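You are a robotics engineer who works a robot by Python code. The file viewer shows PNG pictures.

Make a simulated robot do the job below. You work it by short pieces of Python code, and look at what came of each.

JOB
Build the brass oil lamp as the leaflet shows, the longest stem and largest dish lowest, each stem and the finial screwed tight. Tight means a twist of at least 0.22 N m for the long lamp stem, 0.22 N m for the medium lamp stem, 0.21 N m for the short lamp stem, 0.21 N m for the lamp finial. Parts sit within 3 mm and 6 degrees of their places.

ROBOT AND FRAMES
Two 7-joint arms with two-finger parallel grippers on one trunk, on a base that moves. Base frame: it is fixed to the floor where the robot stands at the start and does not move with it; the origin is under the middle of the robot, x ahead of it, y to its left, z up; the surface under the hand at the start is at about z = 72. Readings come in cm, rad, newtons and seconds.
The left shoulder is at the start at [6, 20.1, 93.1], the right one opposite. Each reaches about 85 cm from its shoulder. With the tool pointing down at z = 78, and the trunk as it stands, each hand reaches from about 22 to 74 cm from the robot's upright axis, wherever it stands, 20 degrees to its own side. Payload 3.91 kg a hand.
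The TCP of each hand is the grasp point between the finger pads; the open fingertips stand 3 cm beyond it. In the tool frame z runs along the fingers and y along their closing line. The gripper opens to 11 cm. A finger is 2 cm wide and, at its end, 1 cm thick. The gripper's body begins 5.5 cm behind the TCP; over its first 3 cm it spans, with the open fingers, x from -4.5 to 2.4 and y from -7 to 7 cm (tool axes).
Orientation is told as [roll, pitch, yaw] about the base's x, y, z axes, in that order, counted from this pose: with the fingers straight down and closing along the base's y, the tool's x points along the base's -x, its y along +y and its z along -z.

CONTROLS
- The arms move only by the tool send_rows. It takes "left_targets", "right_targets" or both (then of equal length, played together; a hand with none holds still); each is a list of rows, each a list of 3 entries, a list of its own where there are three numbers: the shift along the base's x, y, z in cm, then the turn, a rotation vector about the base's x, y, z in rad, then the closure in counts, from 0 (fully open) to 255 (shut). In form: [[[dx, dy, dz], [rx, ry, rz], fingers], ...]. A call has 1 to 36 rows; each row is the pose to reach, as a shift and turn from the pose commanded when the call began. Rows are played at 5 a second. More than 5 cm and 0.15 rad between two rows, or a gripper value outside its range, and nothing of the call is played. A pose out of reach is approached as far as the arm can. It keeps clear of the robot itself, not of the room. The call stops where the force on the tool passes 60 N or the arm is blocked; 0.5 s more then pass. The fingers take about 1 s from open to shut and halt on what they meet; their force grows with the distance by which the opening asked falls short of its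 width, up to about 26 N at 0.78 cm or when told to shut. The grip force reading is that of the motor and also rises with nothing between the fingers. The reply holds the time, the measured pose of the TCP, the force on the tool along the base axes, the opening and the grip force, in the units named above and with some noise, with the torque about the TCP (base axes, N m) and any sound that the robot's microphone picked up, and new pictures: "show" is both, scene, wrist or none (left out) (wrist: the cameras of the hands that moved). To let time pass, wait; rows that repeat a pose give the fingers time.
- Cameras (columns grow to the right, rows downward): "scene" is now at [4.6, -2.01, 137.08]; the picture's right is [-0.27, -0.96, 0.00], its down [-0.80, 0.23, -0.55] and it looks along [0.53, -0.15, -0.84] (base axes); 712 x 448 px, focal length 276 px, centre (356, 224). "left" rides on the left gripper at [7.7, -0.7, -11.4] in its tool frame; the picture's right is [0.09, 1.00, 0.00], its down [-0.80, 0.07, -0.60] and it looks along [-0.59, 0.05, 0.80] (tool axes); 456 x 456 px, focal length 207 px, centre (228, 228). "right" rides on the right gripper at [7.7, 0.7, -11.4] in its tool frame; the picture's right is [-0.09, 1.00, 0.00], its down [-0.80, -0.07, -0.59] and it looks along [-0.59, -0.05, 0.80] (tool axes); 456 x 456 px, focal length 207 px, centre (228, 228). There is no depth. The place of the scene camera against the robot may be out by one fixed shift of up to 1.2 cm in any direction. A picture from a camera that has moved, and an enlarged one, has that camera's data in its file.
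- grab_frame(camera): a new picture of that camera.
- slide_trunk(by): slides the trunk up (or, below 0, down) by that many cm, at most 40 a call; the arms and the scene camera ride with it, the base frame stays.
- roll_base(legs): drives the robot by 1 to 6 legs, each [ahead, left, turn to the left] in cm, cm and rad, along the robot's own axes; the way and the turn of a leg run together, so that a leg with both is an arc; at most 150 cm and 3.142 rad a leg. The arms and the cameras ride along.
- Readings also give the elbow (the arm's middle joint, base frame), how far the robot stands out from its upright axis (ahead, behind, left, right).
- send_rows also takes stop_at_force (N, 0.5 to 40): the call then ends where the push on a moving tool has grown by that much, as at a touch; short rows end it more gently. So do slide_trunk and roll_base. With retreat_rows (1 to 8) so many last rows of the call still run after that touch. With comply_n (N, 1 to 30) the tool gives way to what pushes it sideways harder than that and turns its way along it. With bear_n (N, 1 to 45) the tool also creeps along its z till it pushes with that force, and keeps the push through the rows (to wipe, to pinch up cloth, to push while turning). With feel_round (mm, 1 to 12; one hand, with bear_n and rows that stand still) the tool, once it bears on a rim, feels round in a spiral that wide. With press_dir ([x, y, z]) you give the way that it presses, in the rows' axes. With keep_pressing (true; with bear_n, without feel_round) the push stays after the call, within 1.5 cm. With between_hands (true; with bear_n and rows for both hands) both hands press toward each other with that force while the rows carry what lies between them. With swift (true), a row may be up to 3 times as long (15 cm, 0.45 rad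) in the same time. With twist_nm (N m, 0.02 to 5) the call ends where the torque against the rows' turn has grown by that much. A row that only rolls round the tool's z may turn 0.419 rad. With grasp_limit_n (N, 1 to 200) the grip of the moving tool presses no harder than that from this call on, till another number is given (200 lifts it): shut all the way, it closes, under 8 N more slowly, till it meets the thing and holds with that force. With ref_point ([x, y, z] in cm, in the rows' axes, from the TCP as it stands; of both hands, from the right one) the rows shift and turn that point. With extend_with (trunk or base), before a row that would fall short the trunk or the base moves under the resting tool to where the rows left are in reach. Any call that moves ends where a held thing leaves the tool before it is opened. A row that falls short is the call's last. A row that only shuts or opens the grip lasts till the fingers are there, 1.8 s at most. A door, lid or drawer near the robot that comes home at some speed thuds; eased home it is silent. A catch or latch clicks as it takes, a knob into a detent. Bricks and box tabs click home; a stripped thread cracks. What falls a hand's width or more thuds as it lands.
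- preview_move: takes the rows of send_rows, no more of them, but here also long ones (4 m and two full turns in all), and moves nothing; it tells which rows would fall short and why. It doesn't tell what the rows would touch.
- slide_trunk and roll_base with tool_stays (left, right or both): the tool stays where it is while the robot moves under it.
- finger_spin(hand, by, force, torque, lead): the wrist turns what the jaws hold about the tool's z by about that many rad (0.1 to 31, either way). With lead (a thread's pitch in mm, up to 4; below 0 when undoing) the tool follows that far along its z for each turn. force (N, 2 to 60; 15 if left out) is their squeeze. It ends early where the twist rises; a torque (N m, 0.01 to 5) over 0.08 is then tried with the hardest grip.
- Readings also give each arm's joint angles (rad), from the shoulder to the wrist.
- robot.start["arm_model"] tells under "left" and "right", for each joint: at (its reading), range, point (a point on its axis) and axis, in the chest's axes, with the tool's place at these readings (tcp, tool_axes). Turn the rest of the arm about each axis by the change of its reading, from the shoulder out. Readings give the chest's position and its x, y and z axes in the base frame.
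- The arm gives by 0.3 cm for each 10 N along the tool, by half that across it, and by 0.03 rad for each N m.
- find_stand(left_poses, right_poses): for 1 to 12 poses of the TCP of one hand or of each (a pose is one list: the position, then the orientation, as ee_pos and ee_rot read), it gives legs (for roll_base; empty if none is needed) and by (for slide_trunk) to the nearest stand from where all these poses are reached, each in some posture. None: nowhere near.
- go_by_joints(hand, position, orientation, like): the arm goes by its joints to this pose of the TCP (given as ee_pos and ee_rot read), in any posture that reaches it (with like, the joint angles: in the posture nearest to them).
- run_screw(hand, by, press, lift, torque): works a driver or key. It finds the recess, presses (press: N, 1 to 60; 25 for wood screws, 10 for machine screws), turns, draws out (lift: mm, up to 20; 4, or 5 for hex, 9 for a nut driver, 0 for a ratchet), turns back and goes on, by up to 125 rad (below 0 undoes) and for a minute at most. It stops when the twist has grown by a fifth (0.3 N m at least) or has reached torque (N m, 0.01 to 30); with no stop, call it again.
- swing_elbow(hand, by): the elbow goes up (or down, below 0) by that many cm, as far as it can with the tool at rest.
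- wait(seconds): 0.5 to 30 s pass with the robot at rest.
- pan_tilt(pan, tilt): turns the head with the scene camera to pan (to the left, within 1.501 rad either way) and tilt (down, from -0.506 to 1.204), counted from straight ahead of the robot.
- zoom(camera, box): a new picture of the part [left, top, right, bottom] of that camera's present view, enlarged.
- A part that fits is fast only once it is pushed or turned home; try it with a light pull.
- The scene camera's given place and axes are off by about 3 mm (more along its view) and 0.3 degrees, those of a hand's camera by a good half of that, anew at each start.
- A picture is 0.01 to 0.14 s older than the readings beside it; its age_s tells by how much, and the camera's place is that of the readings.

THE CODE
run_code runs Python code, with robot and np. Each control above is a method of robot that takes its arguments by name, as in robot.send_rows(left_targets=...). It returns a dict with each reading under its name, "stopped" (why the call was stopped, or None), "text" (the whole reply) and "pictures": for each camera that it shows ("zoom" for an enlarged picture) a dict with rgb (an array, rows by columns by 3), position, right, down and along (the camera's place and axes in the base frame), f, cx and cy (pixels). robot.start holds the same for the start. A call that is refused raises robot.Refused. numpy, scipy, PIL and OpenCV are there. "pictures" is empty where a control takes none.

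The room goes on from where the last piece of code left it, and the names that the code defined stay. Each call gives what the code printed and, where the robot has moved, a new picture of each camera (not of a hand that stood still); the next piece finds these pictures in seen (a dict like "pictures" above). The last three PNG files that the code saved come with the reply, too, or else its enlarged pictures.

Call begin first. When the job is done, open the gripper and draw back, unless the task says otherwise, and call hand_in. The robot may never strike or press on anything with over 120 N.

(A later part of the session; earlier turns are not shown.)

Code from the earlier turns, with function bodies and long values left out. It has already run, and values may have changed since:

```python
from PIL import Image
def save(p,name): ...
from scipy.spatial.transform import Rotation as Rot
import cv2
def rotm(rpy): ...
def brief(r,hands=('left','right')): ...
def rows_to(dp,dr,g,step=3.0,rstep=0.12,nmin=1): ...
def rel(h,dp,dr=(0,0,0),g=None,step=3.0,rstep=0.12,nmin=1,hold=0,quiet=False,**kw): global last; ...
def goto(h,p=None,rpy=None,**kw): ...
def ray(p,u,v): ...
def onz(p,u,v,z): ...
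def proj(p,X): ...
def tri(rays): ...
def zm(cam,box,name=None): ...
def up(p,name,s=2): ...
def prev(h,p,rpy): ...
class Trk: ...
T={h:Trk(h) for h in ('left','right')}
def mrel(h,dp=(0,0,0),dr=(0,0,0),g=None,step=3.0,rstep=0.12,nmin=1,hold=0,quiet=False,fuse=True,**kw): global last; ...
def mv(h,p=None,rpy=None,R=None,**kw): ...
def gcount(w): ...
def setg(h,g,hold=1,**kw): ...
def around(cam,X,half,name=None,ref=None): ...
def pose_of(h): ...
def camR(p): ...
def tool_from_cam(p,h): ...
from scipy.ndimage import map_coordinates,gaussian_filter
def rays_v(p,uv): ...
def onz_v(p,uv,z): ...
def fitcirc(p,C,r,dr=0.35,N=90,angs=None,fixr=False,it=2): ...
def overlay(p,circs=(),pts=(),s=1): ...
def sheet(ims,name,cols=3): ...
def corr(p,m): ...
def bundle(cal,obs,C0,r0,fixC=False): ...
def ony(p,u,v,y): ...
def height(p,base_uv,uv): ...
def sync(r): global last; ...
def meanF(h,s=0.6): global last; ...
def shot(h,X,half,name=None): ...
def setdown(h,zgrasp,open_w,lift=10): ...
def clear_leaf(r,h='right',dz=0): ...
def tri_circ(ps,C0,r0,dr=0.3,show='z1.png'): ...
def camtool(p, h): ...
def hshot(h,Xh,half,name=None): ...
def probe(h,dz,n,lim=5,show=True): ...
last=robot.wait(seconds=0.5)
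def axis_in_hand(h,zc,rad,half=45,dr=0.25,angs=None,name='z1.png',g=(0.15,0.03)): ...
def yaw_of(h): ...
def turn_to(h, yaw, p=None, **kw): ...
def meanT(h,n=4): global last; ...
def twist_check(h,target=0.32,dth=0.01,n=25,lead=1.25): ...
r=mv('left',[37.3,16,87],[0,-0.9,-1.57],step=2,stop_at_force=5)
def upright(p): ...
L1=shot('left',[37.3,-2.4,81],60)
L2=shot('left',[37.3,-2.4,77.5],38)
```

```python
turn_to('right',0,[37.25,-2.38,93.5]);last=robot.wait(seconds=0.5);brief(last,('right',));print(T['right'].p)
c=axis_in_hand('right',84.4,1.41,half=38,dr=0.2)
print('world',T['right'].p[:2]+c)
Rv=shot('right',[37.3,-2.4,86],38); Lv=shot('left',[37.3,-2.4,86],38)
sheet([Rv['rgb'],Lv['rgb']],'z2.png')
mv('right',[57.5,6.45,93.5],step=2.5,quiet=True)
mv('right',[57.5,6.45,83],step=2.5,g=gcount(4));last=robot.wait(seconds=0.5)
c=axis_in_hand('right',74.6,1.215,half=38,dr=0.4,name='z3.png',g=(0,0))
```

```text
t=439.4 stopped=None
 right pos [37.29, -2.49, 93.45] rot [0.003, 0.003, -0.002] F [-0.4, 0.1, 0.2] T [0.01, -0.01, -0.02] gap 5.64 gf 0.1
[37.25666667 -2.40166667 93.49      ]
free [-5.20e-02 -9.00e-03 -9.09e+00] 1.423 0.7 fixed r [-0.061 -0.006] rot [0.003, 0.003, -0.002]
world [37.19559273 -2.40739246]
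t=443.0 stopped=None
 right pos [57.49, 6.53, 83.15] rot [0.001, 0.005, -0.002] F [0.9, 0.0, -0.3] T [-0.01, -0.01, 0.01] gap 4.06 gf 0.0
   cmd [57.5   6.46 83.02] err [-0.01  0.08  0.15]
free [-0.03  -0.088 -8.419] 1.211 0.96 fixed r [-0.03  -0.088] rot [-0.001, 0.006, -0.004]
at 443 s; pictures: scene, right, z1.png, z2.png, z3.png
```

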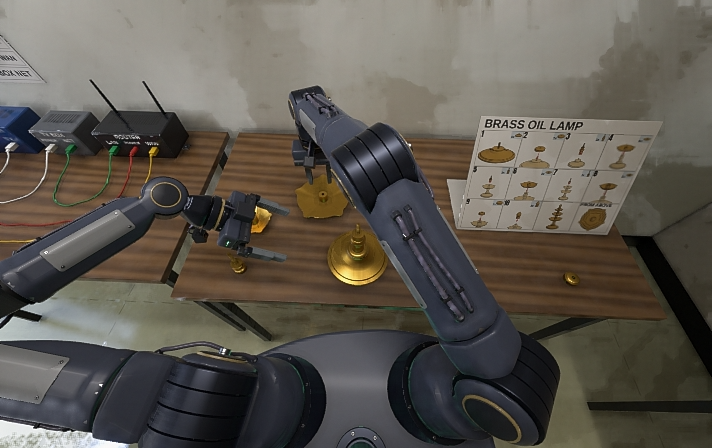

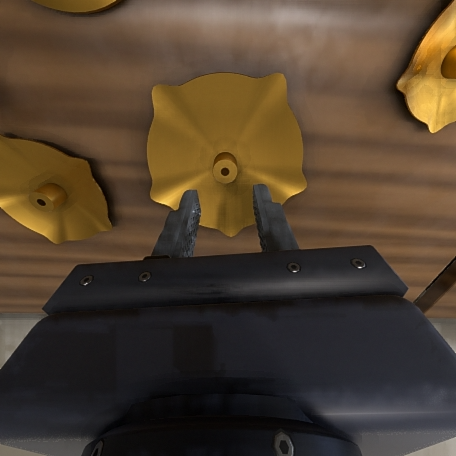

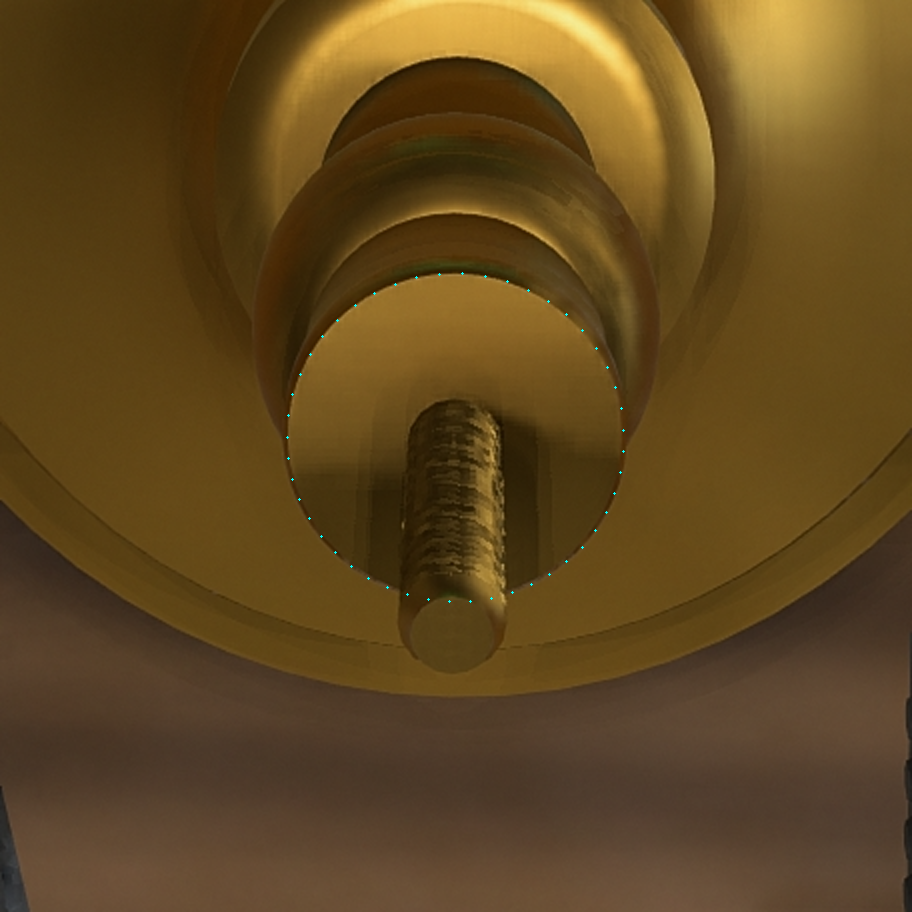

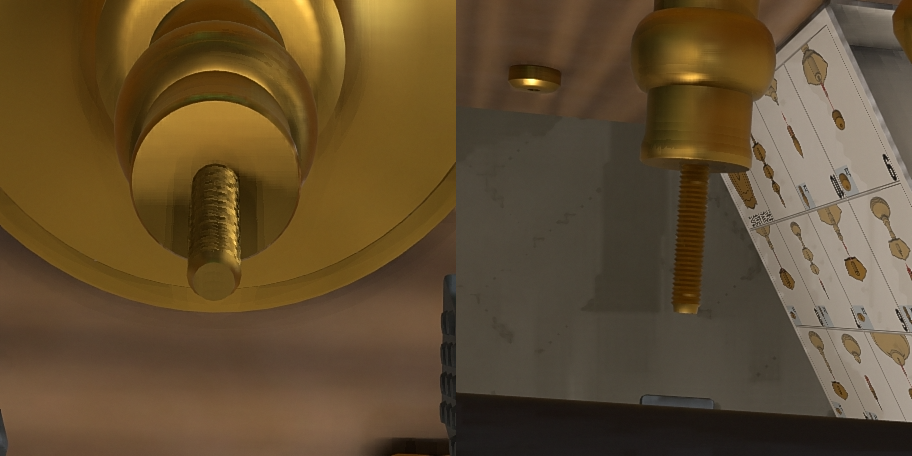

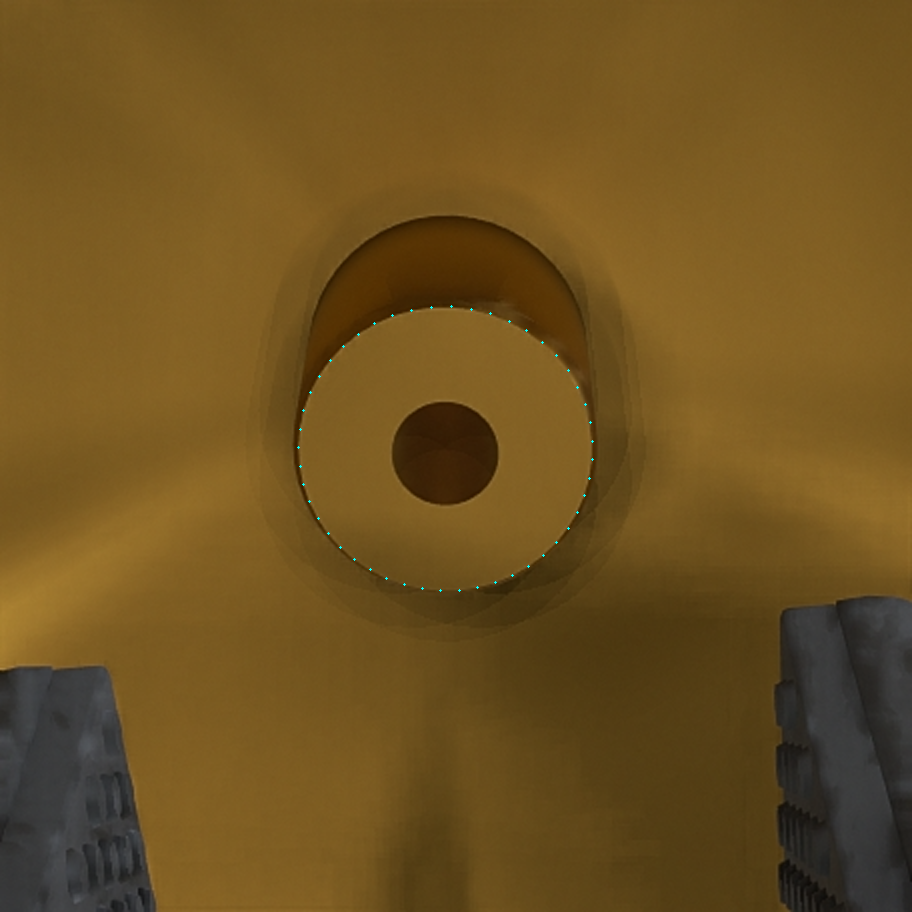

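```python
print('stud tip',tri([ray(Rv,214,281),ray(Lv,686-456,313)]),'face',tri([ray(Rv,215.5,184),ray(Lv,695-456,166)]))
mrel('right',[-0.07,-0.08,0],quiet=True,fuse=False)
r=mv('right',[None,None,76.15],step=0.6,stop_at_force=4)
setg('right',255,hold=3)
mrel('right',[0,0,4],step=1);print(meanF('right'),last['right_torque'])
def inhand(h,zh,rad,half=38,dr=0.3,name='z1.png',angs=None):
    H=hshot(h,[0,0,zh],half)
    C,r_,U,fr=fitcirc(H,[0.05,0,zh],rad,dr=dr,angs=angs);print('in hand',C.round(3),round(r_,3),round(fr,2))
    Image.fromarray(overlay(H,[(C,r_)],s=1.5)).save(name);return C
Cd=inhand('right',74.6-76.2,1.215)
```

```text
stud tip (array([37.34309771, -2.49587972, 88.16708817]), [0.1762163534866525, 0.17621635348665274]) face (array([37.30028257, -2.49790533, 84.36949221]), [0.1803444497885913, 0.1803444497885754])
t=447.0 stopped=None
 right pos [57.39, 6.42, 76.17] rot [-0.001, 0.006, -0.004] F [0.2, 0.4, 0.6] T [-0.01, 0.01, -0.01] gap 4.06 gf 0.1
   cmd [57.42  6.38 76.15] err [-0.04  0.04  0.02]
t=448.3 stopped=None
 right pos [57.4, 6.45, 76.05] rot [-0.001, -0.003, -0.001] F [-0.1, 1.6, -0.1] T [-0.07, 0.05, -0.03] gap 2.35 gf 26.3
   cmd [57.42  6.38 76.15] err [-0.02  0.07 -0.1 ]
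t=449.6 stopped=None
 right pos [57.46, 6.36, 80.05] rot [-0.003, -0.003, -0.001] F [-1.2, -0.3, -5.4] T [0.01, 0.0, 0.02] gap 2.35 gf 26.3
   cmd [57.42  6.38 80.15] err [ 0.04 -0.02 -0.1 ]
[ 0.05  0.02 -4.9 ] [-0.01, 0.0, 0.01]
in hand [ 0.196  0.005 -1.6  ] 1.242 0.73
at 450 s; pictures: scene, right, z1.png
```

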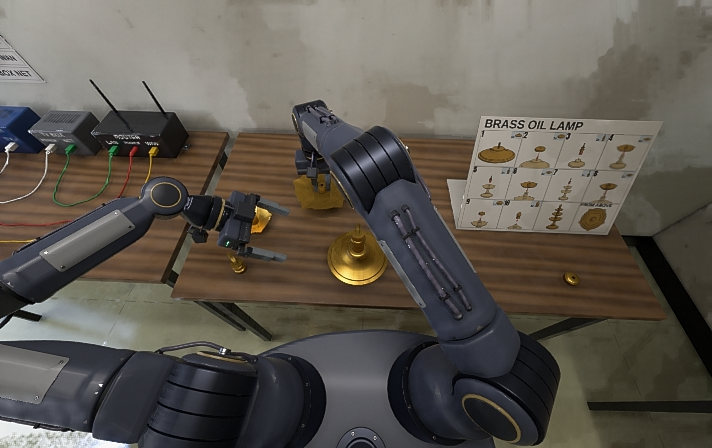

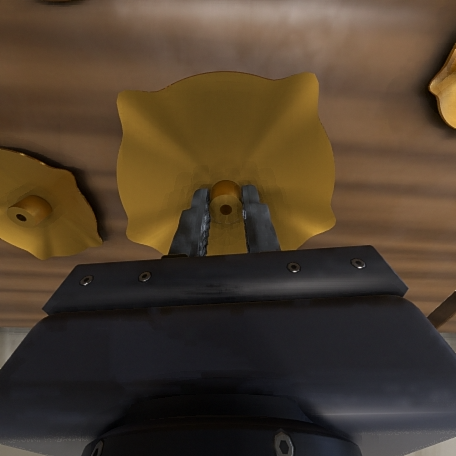

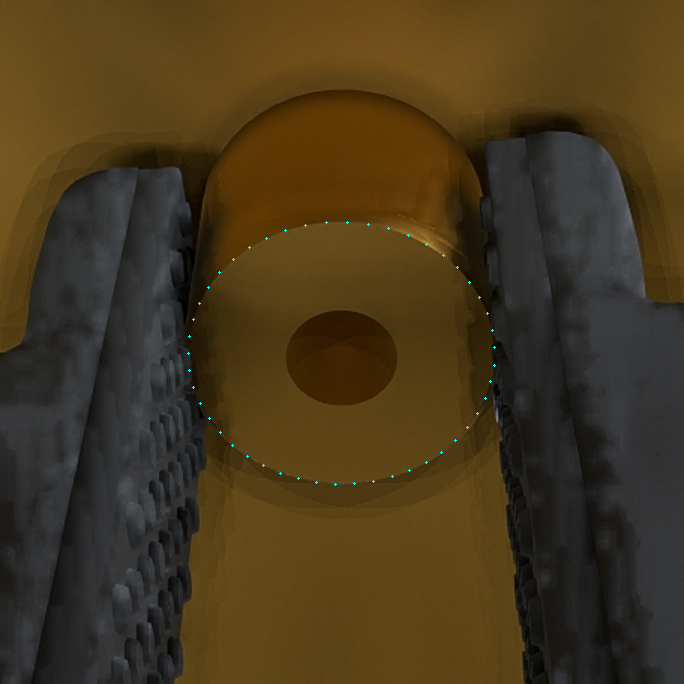

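```python
mv('right',[None,None,95],step=2.5,quiet=True)
mv('right',[37.15,-2.42,95],[0,0,0],step=2,quiet=True,stop_at_force=6)
mv('right',[37.15,-2.42,93.0],[0,0,0],step=0.7);last=robot.wait(seconds=0.5)
Lv=shot('left',[37.3,-2.4,90],38)
im=overlay(Lv,pts=[[37.3+d,-2.45,z] for z in (86,88.2,92,94) for d in (0,)],s=2)
Image.fromarray(im[::-1,::-1]).save('z1.png')
Lw=shot('left',[37.3,-2.4,88],80);Image.fromarray(upright(Lw)).save('z2.png')
```

```text
t=462.2 stopped=None
 right pos [37.08, -2.36, 93.13] rot [-0.001, -0.003, -0.001] F [-0.3, 0.2, -4.5] T [-0.02, 0.01, 0.03] gap 2.35 gf 26.0
   cmd [37.15 -2.42 93.  ] err [-0.07  0.06  0.13]
at 463 s; pictures: scene, right, z1.png, z2.png
```

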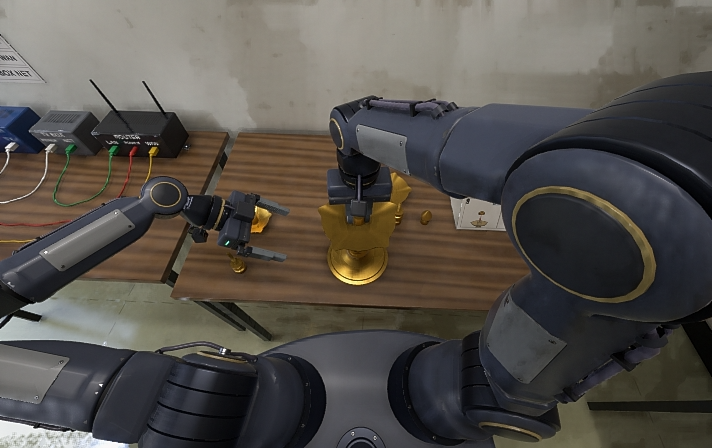

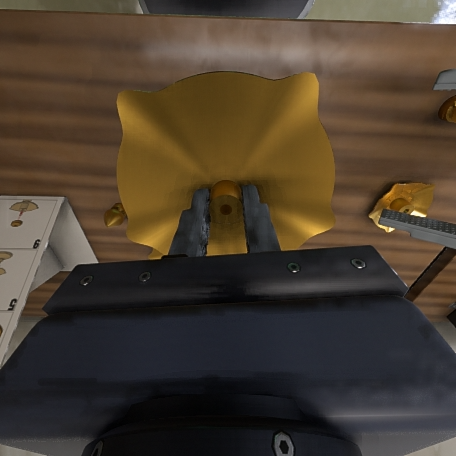

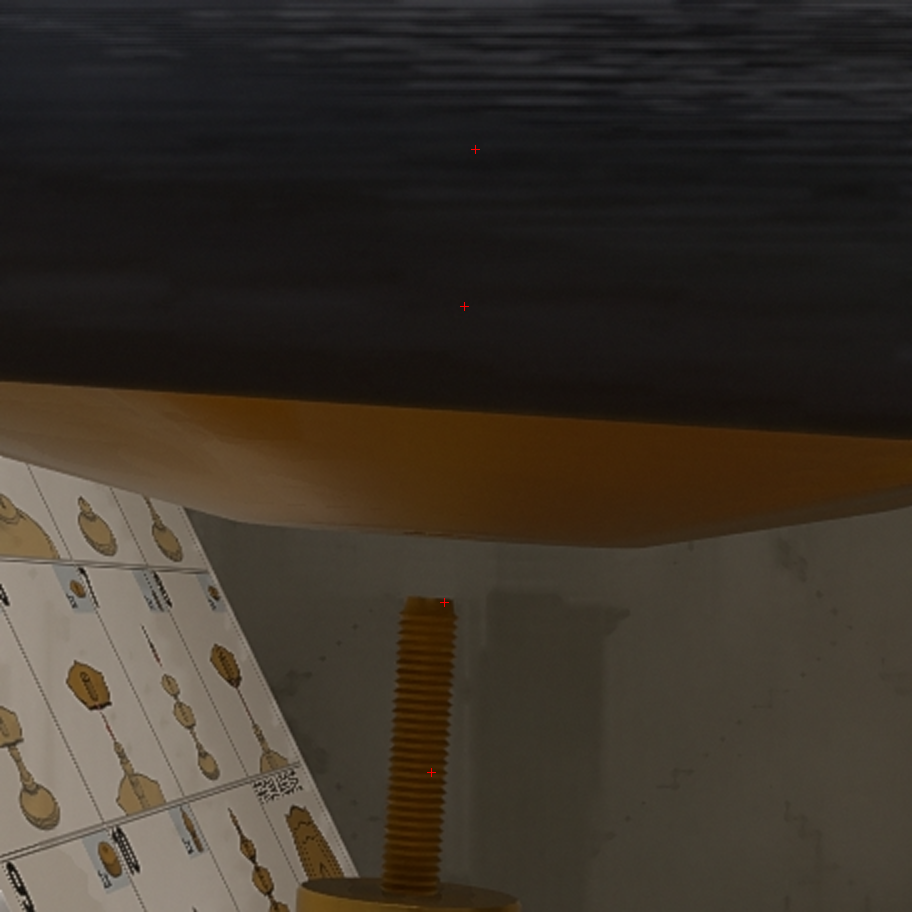

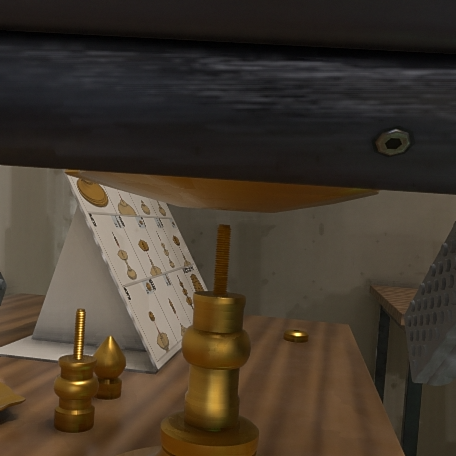

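```python
mrel('right',[0.03,0,-0.5],step=0.2,fuse=False,quiet=True)
def probe(h,dz,n,lim=0.5,side=4,show=True):
    for i in range(n):
        r=mrel(h,[0,0,dz],quiet=True,fuse=False); F=meanF(h,0.5)
        if show: print(T[h].p.round(2),last[h+'_ee_pos'],F,last[h+'_torque'])
        if F[2]>lim or np.hypot(*F[:2])>side: return False
    return True
ok=probe('right',-0.15,8,lim=-1)
if ok: ok=probe('right',-0.3,8,lim=-1)
zm('right',[190,170,262,242],'z1.png')
```

```text
[37.18 -2.42 92.35] [37.28, -2.39, 92.28] [ 0.33 -0.15 -4.68] [-0.01, 0.0, 0.01]
[37.18 -2.42 92.2 ] [37.13, -2.33, 92.15] [-0.29  0.07 -5.23] [0.02, -0.05, 0.01]
[37.18 -2.42 92.05] [37.22, -2.36, 92.03] [-0.3   0.   -5.06] [-0.01, -0.04, -0.01]
[37.18 -2.42 91.9 ] [37.08, -2.33, 91.85] [ 0.03 -0.1  -4.77] [-0.01, -0.02, 0.03]
[37.18 -2.42 91.75] [37.04, -2.39, 91.73] [-0.37  0.05 -4.83] [0.01, -0.02, 0.01]
[37.18 -2.42 91.6 ] [37.23, -2.35, 91.62] [ 0.2  -0.1  -4.96] [0.01, 0.05, -0.02]
[37.18 -2.42 91.45] [37.23, -2.5, 91.49] [-0.06 -0.31 -5.11] [0.02, 0.0, 0.01]
[37.18 -2.42 91.3 ] [37.05, -2.39, 91.21] [ 0.61 -0.35 -5.29] [0.01, -0.02, 0.02]
[37.18 -2.42 91.  ] [37.1, -2.43, 91.02] [ 0.66  0.05 -5.56] [-0.01, -0.01, 0.0]
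[37.18 -2.42 90.7 ] [37.19, -2.54, 90.74] [ 0.09 -0.26 -5.  ] [0.03, -0.01, 0.0]
[37.18 -2.42 90.4 ] [37.02, -2.46, 90.28] [-0.15  0.27 -5.33] [0.0, 0.03, 0.0]
[37.18 -2.42 90.1 ] [37.22, -2.49, 90.01] [-0.3  -0.31 -4.95] [-0.01, -0.02, 0.02]
[37.18 -2.42 89.8 ] [37.21, -2.35, 89.75] [ 0.41 -2.43 -5.3 ] [-0.03, -0.02, 0.04]
[37.18 -2.42 89.5 ] [37.26, -2.38, 89.36] [ 0.77 -0.8  -4.95] [-0.03, -0.01, 0.01]
[37.18 -2.42 89.2 ] [37.29, -2.45, 89.2] [ 0.36 -2.94 -4.43] [-0.06, -0.01, 0.02]
[37.18 -2.42 88.9 ] [37.28, -2.35, 88.85] [ 0.32 -3.75 -3.12] [-0.05, -0.02, -0.02]
at 480 s; pictures: scene, right, z1.png
```

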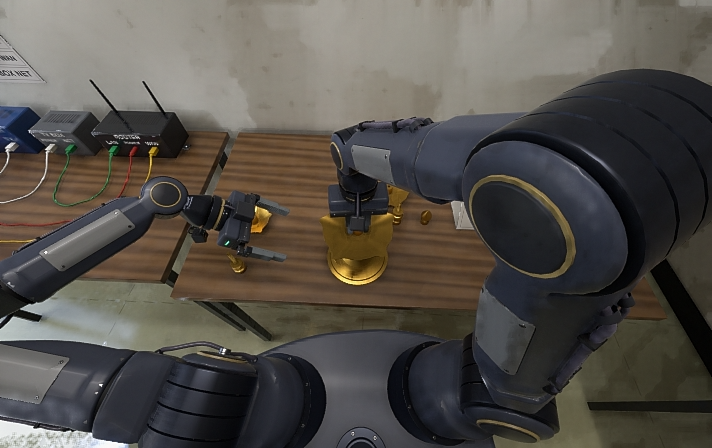

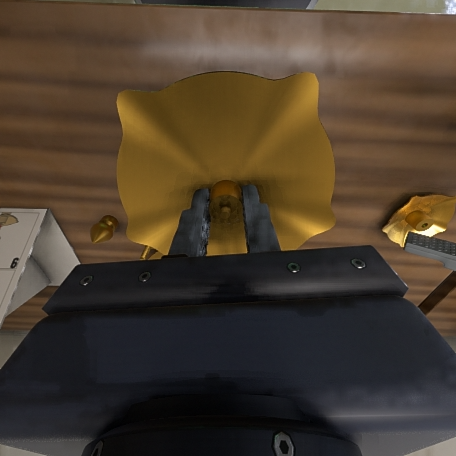

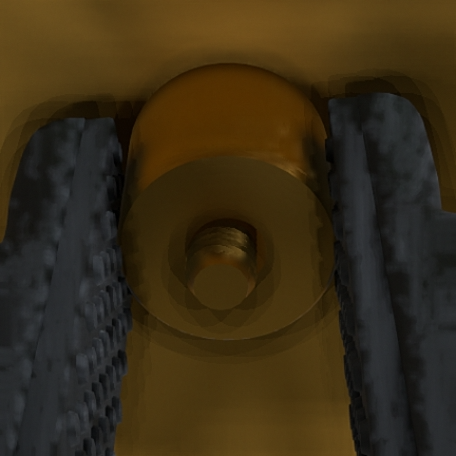

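```python
mrel('right',[0.01,-0.06,0],fuse=False,quiet=True)
ok=probe('right',-0.1,8,lim=0.0,side=6)
if last['right_mean force'][2]>0:
    setg('right',gcount(3.6),hold=2,quiet=True)
    mrel('right',[0,0,9],step=1);last=robot.wait(seconds=0.5)
    Lv=shot('left',[37.3,-2.4,85],45);Image.fromarray(upright(Lv)).save('z1.png')
```

```text
[37.19 -2.48 88.8 ] [37.03, -2.41, 88.8] [ 0.3  -0.37 -5.25] [0.02, 0.01, 0.02]
[37.19 -2.48 88.7 ] [37.18, -2.39, 88.56] [ 0.89 -0.06 -4.78] [0.04, 0.0, 0.0]
[37.19 -2.48 88.6 ] [37.12, -2.36, 88.53] [ 1.16 -0.4  -4.67] [0.01, -0.03, 0.01]
[37.19 -2.48 88.5 ] [37.16, -2.51, 88.46] [ 0.81 -0.31 -4.93] [-0.01, 0.03, -0.01]
[37.19 -2.48 88.4 ] [37.16, -2.51, 88.41] [ 0.35 -0.16 -3.16] [0.06, 0.01, 0.0]
[37.19 -2.48 88.3 ] [37.16, -2.51, 88.41] [ 0.3   0.25 -0.95] [0.03, -0.01, 0.01]
[37.19 -2.48 88.2 ] [37.16, -2.51, 88.42] [-2.27  0.59  1.63] [0.05, 0.03, 0.04]
t=491.5 stopped=None
 right pos [37.22, -2.47, 97.12] rot [-0.003, -0.002, -0.001] F [0.0, -0.2, -0.7] T [0.03, -0.04, 0.02] gap 3.57 gf 0.0
   cmd [37.19 -2.48 97.19] err [ 0.03  0.01 -0.08]
at 492 s; pictures: scene, right, z1.png
```

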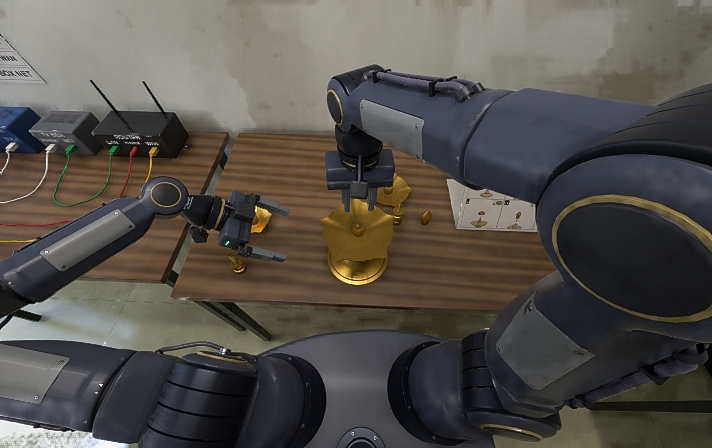

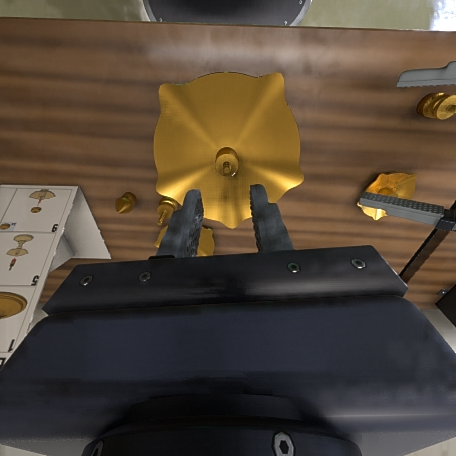

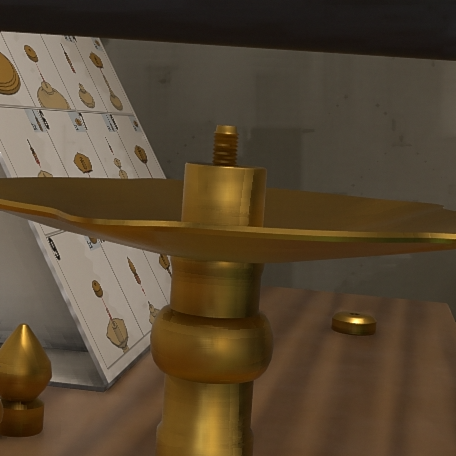

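```python
AX=np.array([37.25,-2.45])
def polar(p,c,z,r0,r1,nr=220,na=1080):
    a=np.radians(np.linspace(-180,180,na,endpoint=False)); rs=np.linspace(r1,r0,nr)
    P=np.stack([c[0]+np.outer(rs,np.cos(a)),c[1]+np.outer(rs,np.sin(a)),np.full((nr,na),z)],-1)
    uv=proj(p,P)-0.5
    return cv2.remap(p['rgb'].astype(np.uint8),uv[...,0].astype(np.float32),uv[...,1].astype(np.float32),cv2.INTER_CUBIC)
def polar_marked(p,c,z,r0,r1):
    im=polar(p,c,z,r0,r1).copy()
    for a in range(-180,180,10):
        x=(a+180)*3; cv2.line(im,(x,0),(x,12 if a%30 else 22),(255,255,255),1)
        if a%30==0: cv2.putText(im,str(a),(x+2,32),cv2.FONT_HERSHEY_SIMPLEX,0.4,(255,255,255),1)
    return im
def spout_angle(p,c,z,rtip,rrim):
    # match a five-pointed outline to the picture's edges
    g=np.stack([gaussian_filter(np.log(p['rgb'][...,k].astype(float)+12),0.8) for k in range(3)],-1)
    G=np.sqrt(sum(np.gradient(g[...,k],axis=ax)**2 for k in range(3) for ax in (0,1)))
    G=np.minimum(G,np.percentile(G,98))
    best=[]
    da=np.array([-7,-6,-5,-4,-3,3,4,5,6,7.])
    for a in np.arange(0,72,0.25):
        sc=-1
        for w in (9,10.5,12,13.5):
            for s in (-0.15,0,0.15):
                rr=rtip+s+0.15-(rtip-rrim+0.15)*np.abs(da)/w
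                A=np.radians(a+72*np.arange(5)[:,None]+da)
                uv=proj(p,np.stack([c[0]+rr*np.cos(A),c[1]+rr*np.sin(A),z+0*A],-1))-0.5
                sc=max(sc,map_coordinates(G,[uv[...,1],uv[...,0]],order=1).mean())
        best.append(sc)
    best=np.array(best);return float(np.arange(0,72,0.25)[best.argmax()]),round(float(best.max()/np.median(best)),2)
c=axis_in_hand('right',86.9,1.213,half=38,dr=0.25,name='z1.png',g=(0.05,0));print('world',T['right'].p[:2]+c)
def top_shot(h,zc,half):
    p=shot(h,[AX[0]-1.5*np.cos(yaw_of(h)),AX[1]-1.5*np.sin(yaw_of(h)),zc],half);return p
D1=top_shot('right',86,92)
print(spout_angle(D1,AX,86.1,9.1,7.8))
Image.fromarray(polar_marked(D1,AX,86.1,6.5,10)).save('z2.png')
mv('right',[48,-14.55,97],step=2.5,quiet=True)
mv('right',[48,-14.55,87],step=2,g=gcount(5.2),stop_at_force=5);last=robot.wait(seconds=0.5)
c=axis_in_hand('right',77.35,1.44,half=38,dr=0.3,name='z3.png',g=(0,0))
```

```text
free [  0.049   0.074 -10.292] 1.233 0.72 fixed r [0.043 0.074] rot [-0.003, -0.002, -0.001]
world [37.23632254 -2.40509694]
(1.25, 2.01)
t=498.5 stopped=None
 right pos [47.93, -14.4, 86.94] rot [-0.003, -0.001, -0.001] F [-1.0, 0.1, 0.0] T [0.0, 0.02, -0.03] gap 5.28 gf 0.1
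   cmd [ 47.99 -14.54  87.  ] err [-0.07  0.15 -0.06]
free [-0.06   0.069 -9.645] 1.41 0.81 fixed r [-0.05   0.075] rot [-0.003, -0.001, -0.001]
at 499 s; pictures: scene, right, z1.png, z2.png, z3.png
```

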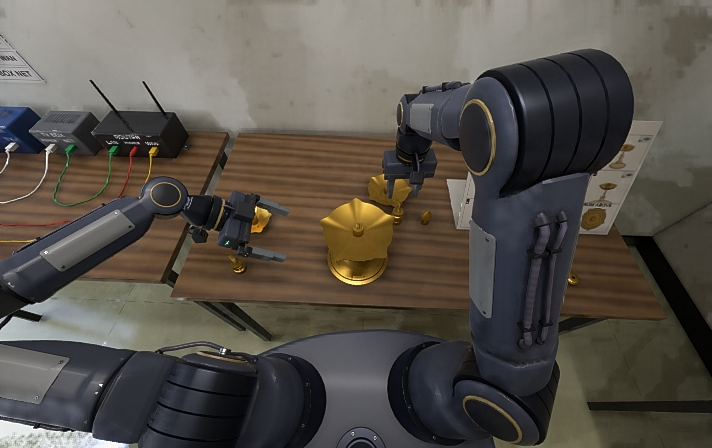

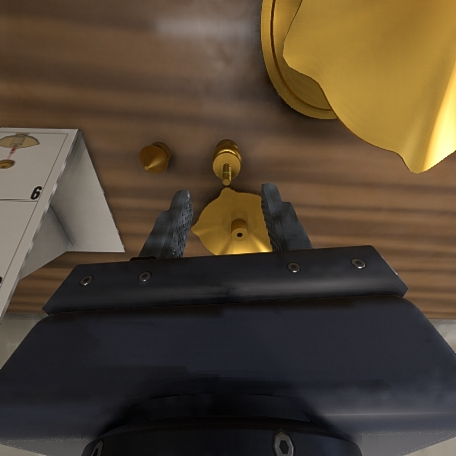

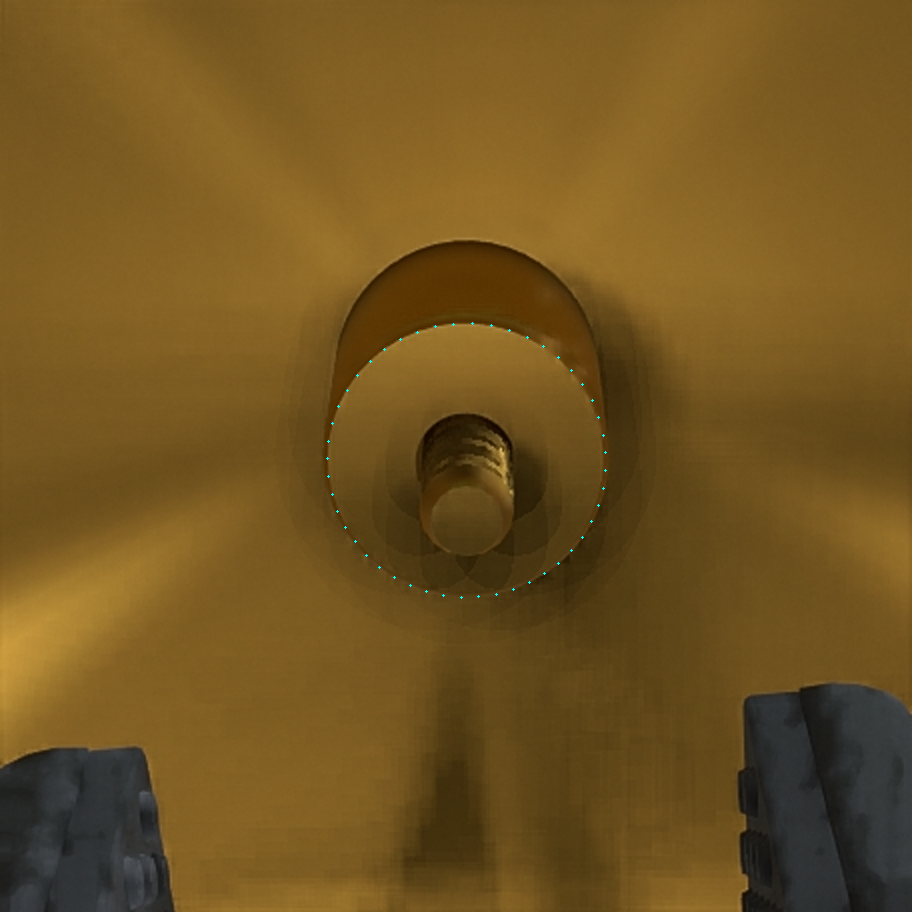

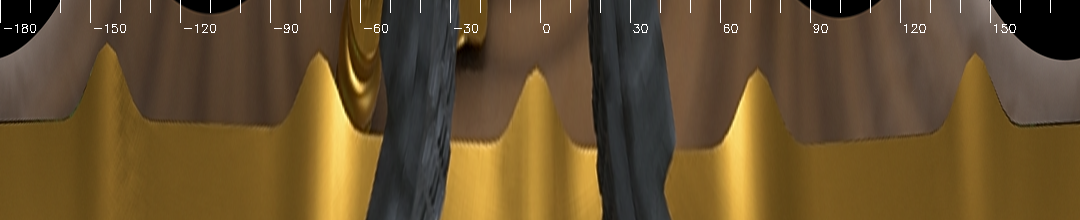

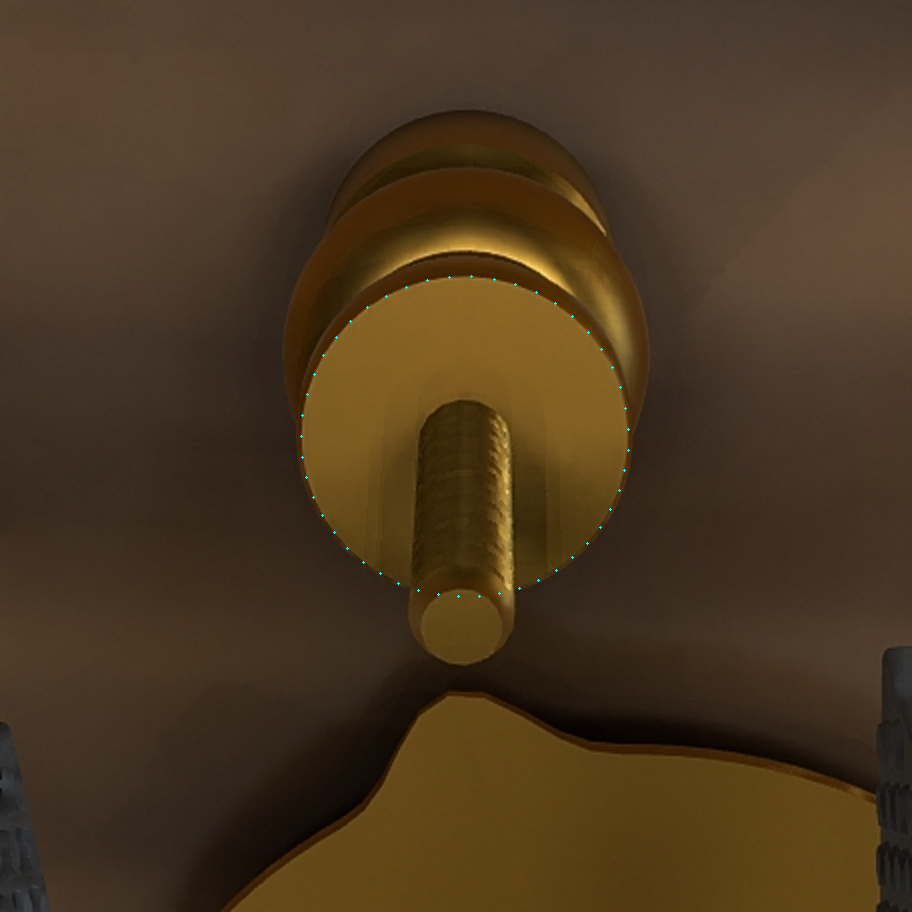

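```python
mrel('right',[-0.05,0.08,5],quiet=True)
r=turn_to('right',2.29);print(r['right_joint angles'],r['right_elbow'])
mv('right',[None,None,86],step=1,stop_at_force=4);last=robot.wait(seconds=0.5)
c=axis_in_hand('right',77.35,1.41,half=38,dr=0.3,name='z3.png',g=(0,0))
d=T['right'].R@np.array([c[0],c[1],0]);print(d)
mrel('right',[d[0],d[1],0],fuse=False,quiet=True)
r=mv('right',[None,None,81],step=0.5,stop_at_force=3)
```

```text
[-0.466, 0.529, -0.291, 1.562, -0.216, 1.157, -1.988] [20.67, -23.05, 125.43]
t=506.1 stopped=None
 right pos [47.88, -14.47, 85.97] rot [0.006, -0.005, 2.286] F [-0.6, 0.1, -0.2] T [0.02, 0.01, -0.02] gap 5.28 gf 0.0
   cmd [ 47.93 -14.46  86.  ] err [-0.06 -0.02 -0.03]
free [-0.14  -0.056 -8.648] 1.401 0.83 fixed r [-0.139 -0.056] rot [0.006, -0.003, 2.286]
[ 1.33537158e-01 -6.80838725e-02 -1.22068488e-04]
t=509.5 stopped=None
 right pos [48.05, -14.56, 81.01] rot [0.006, -0.005, 2.286] F [-0.4, -0.1, 0.4] T [-0.02, 0.02, 0.02] gap 5.28 gf 0.0
   cmd [ 48.06 -14.53  81.  ] err [-0.02 -0.04  0.01]
at 509 s; pictures: scene, right, z3.png
```

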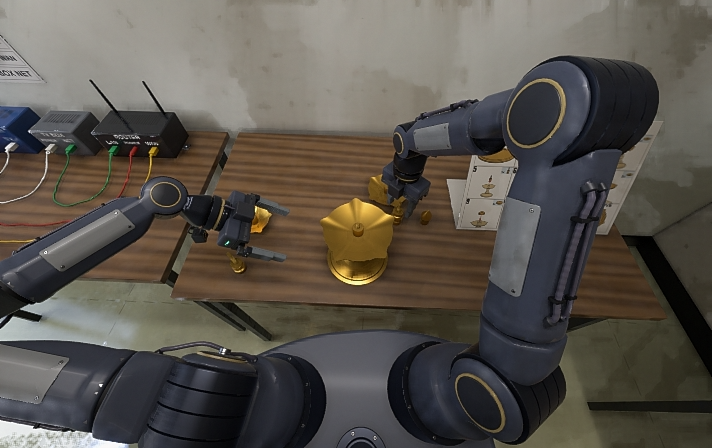

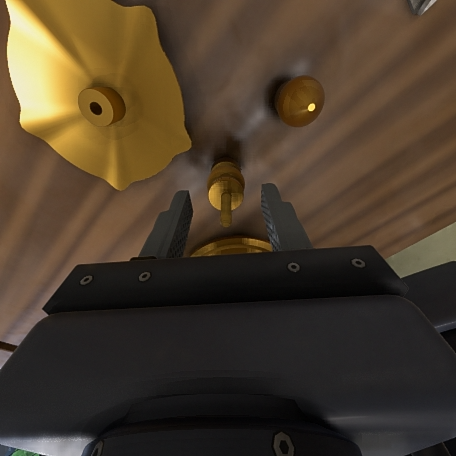

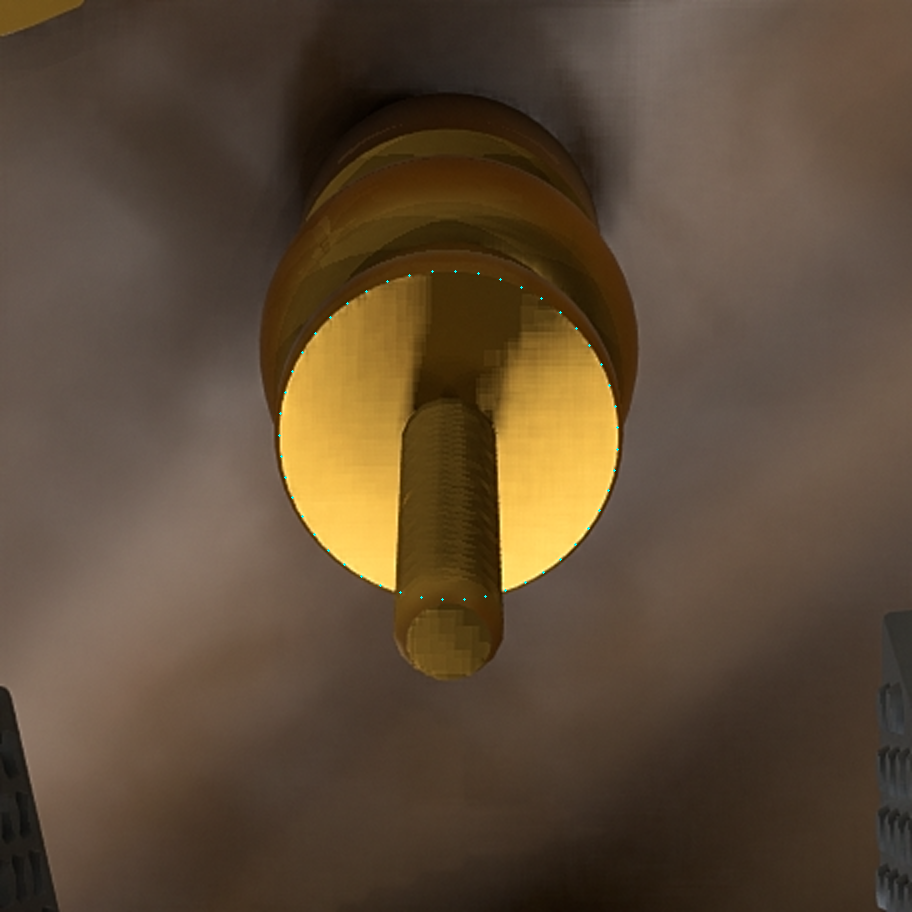

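```python
mrel('right',[-0.06,0.05,0],fuse=False,quiet=True)
r=mv('right',[None,None,77.25],step=0.4,stop_at_force=3)
if not r['stopped']:
    setg('right',255,hold=3)
    mrel('right',[0,0,3],step=1,quiet=True);print(meanF('right'))
    Cs=inhand('right',77.25-77.25,1.41,half=45)
    mv('right',[None,None,97],step=1.5,stop_at_force=6,quiet=True)
    turn_to('right',1.2)
    mv('right',[AX[0]-0.03,AX[1],97],step=2,quiet=True)
    mv('right',[None,None,94.3],step=1);last=robot.wait(seconds=0.5)
    c=axis_in_hand('right',86.9,1.213,half=40,dr=0.2,name='z2.png',angs=np.linspace(1.9,4.4,60),g=(0,0))
    Lv=shot('left',[37.3,-2.4,88],38);Image.fromarray(overlay(Lv,pts=[[37.3,-2.45,z] for z in (86,88.2,90)],s=2)[::-1,::-1]).save('z3.png')
```

```text
t=512.3 stopped=None
 right pos [48.04, -14.42, 77.16] rot [0.006, -0.005, 2.286] F [0.2, -0.1, -1.0] T [-0.04, 0.01, 0.01] gap 5.28 gf 0.0
   cmd [ 48.01 -14.47  77.24] err [ 0.04  0.06 -0.09]
t=513.7 stopped=None
 right pos [48.01, -14.45, 77.19] rot [-0.003, -0.001, 2.294] F [0.5, 0.3, 1.2] T [0.07, -0.08, 0.01] gap 3.29 gf 25.7
   cmd [ 48.01 -14.47  77.24] err [ 0.    0.02 -0.05]
[-0.14 -0.2  -2.95]
in hand [0.077 0.023 0.   ] 1.424 0.63
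t=527.6 stopped=None
 right pos [37.31, -2.28, 94.26] rot [0.002, 0.002, 1.202] F [0.3, -0.4, -2.7] T [-0.03, 0.01, 0.01] gap 3.29 gf 25.8
   cmd [37.24 -2.44 94.3 ] err [ 0.08  0.17 -0.04]
free [-0.095  0.086 -7.397] 1.214 0.92 fixed r [-0.097  0.087] rot [0.002, 0.002, 1.202]
at 528 s; pictures: scene, right, z1.png, z2.png, z3.png
```

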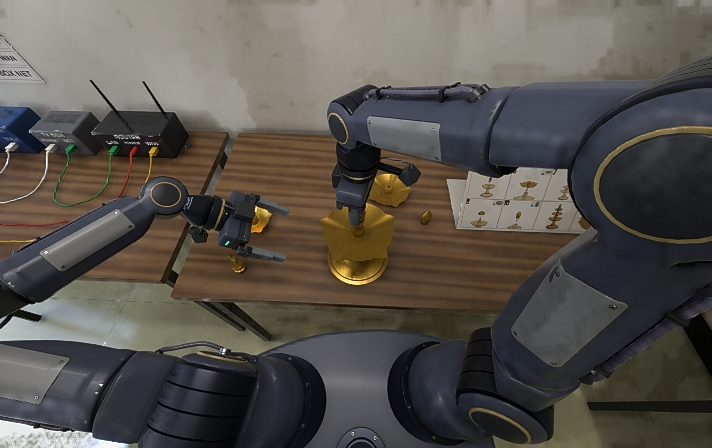

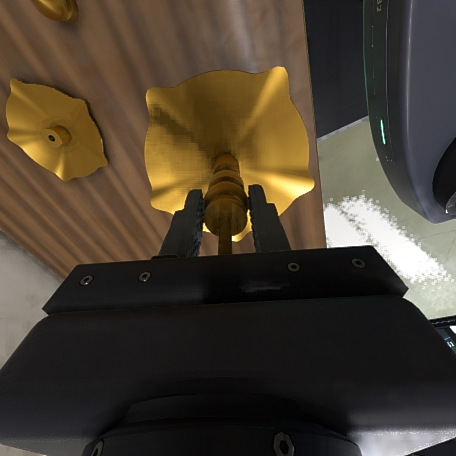

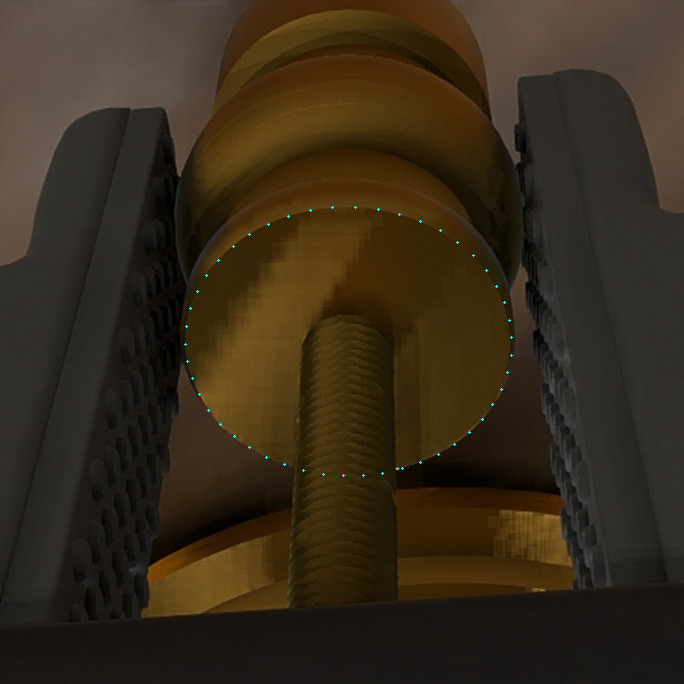

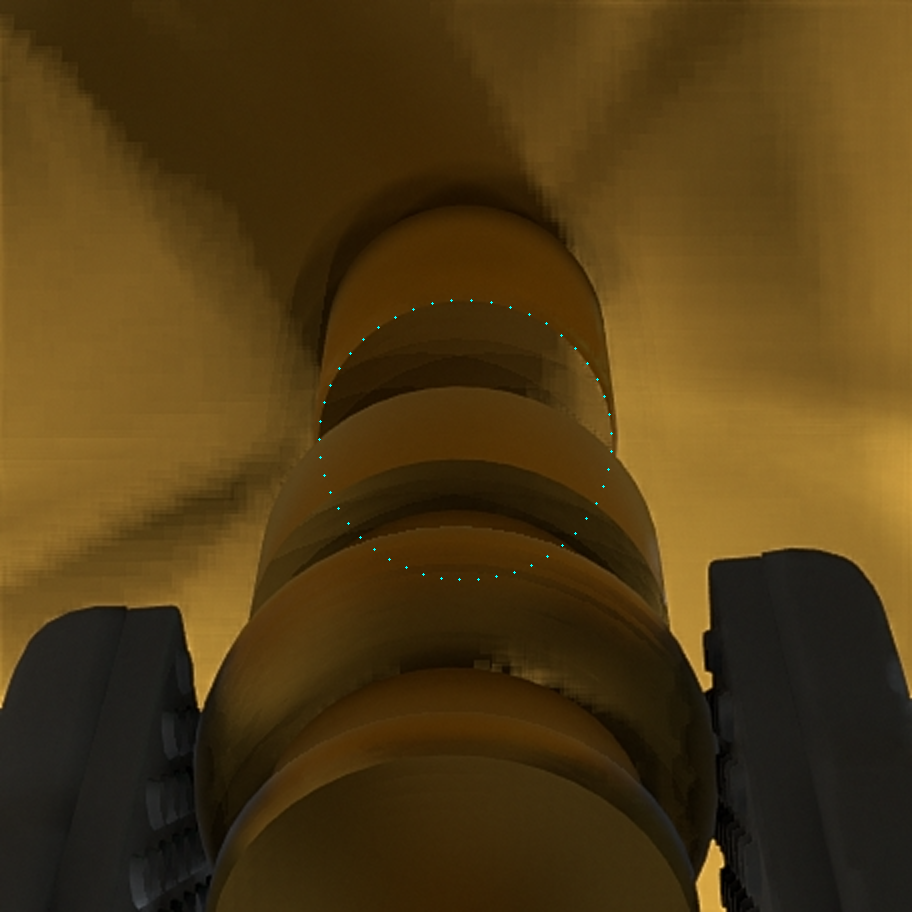

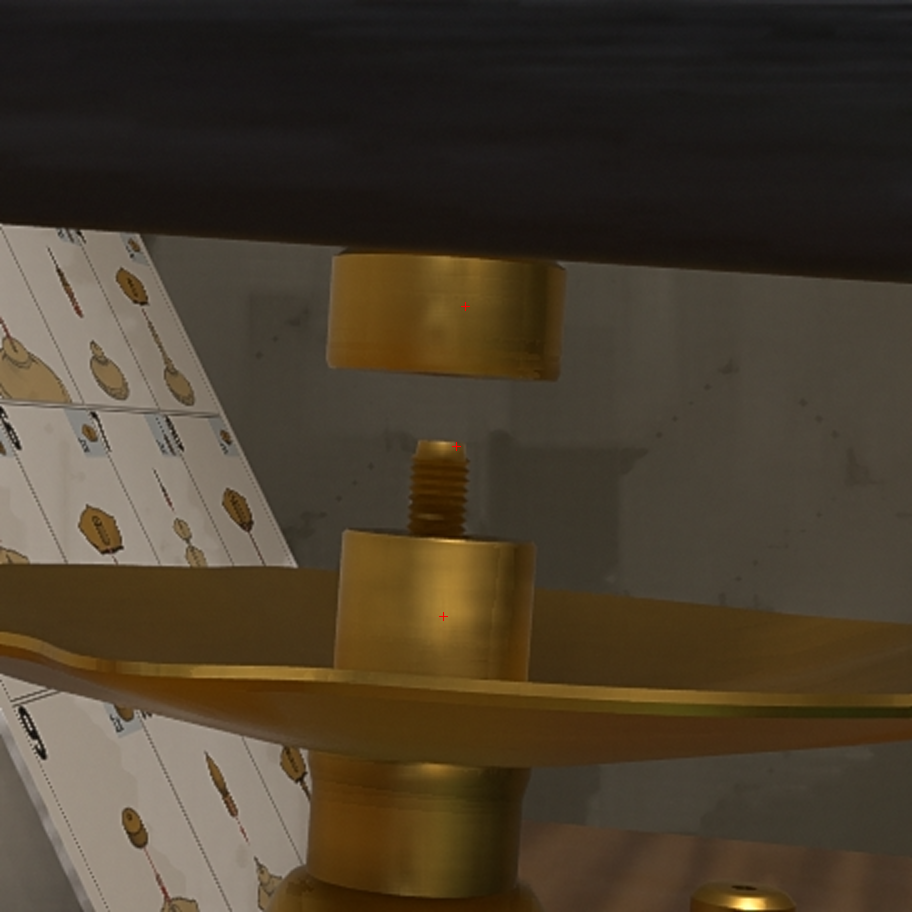

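```python
mrel('right',[-0.05,-0.05,-0.7],step=0.2,fuse=False,quiet=True)
ok=probe('right',-0.12,14,lim=-0.8)
Lv=shot('left',[37.3,-2.4,88],38);Image.fromarray(upright(Lv)).save('z1.png')
```

```text
[37.19 -2.49 93.48] [37.05, -2.55, 93.42] [-0.17 -0.09 -2.88] [-0.01, 0.03, 0.01]
[37.19 -2.49 93.36] [37.1, -2.44, 93.42] [-0.14  0.1  -2.69] [0.0, -0.02, 0.03]
[37.19 -2.49 93.24] [37.24, -2.54, 93.24] [-0.06  0.2  -2.87] [0.0, -0.03, 0.0]
[37.19 -2.49 93.12] [37.22, -2.54, 93.19] [ 0.3  -0.35 -2.91] [0.05, 0.02, -0.01]
[37.19 -2.49 93.  ] [37.17, -2.46, 92.97] [ 0.23 -0.35 -3.08] [-0.03, 0.03, -0.01]
[37.19 -2.49 92.88] [37.2, -2.47, 92.82] [ 0.52  0.1  -2.95] [0.0, -0.01, 0.02]
[37.19 -2.49 92.76] [37.37, -2.54, 92.67] [ 0.81  0.02 -2.91] [0.0, -0.07, 0.04]
[37.19 -2.49 92.64] [37.21, -2.42, 92.61] [ 1.94  0.28 -0.98] [0.01, -0.05, -0.02]
[37.19 -2.49 92.52] [37.21, -2.42, 92.61] [3.23 0.34 0.94] [0.0, -0.02, 0.07]
at 538 s; pictures: scene, right, z1.png
```

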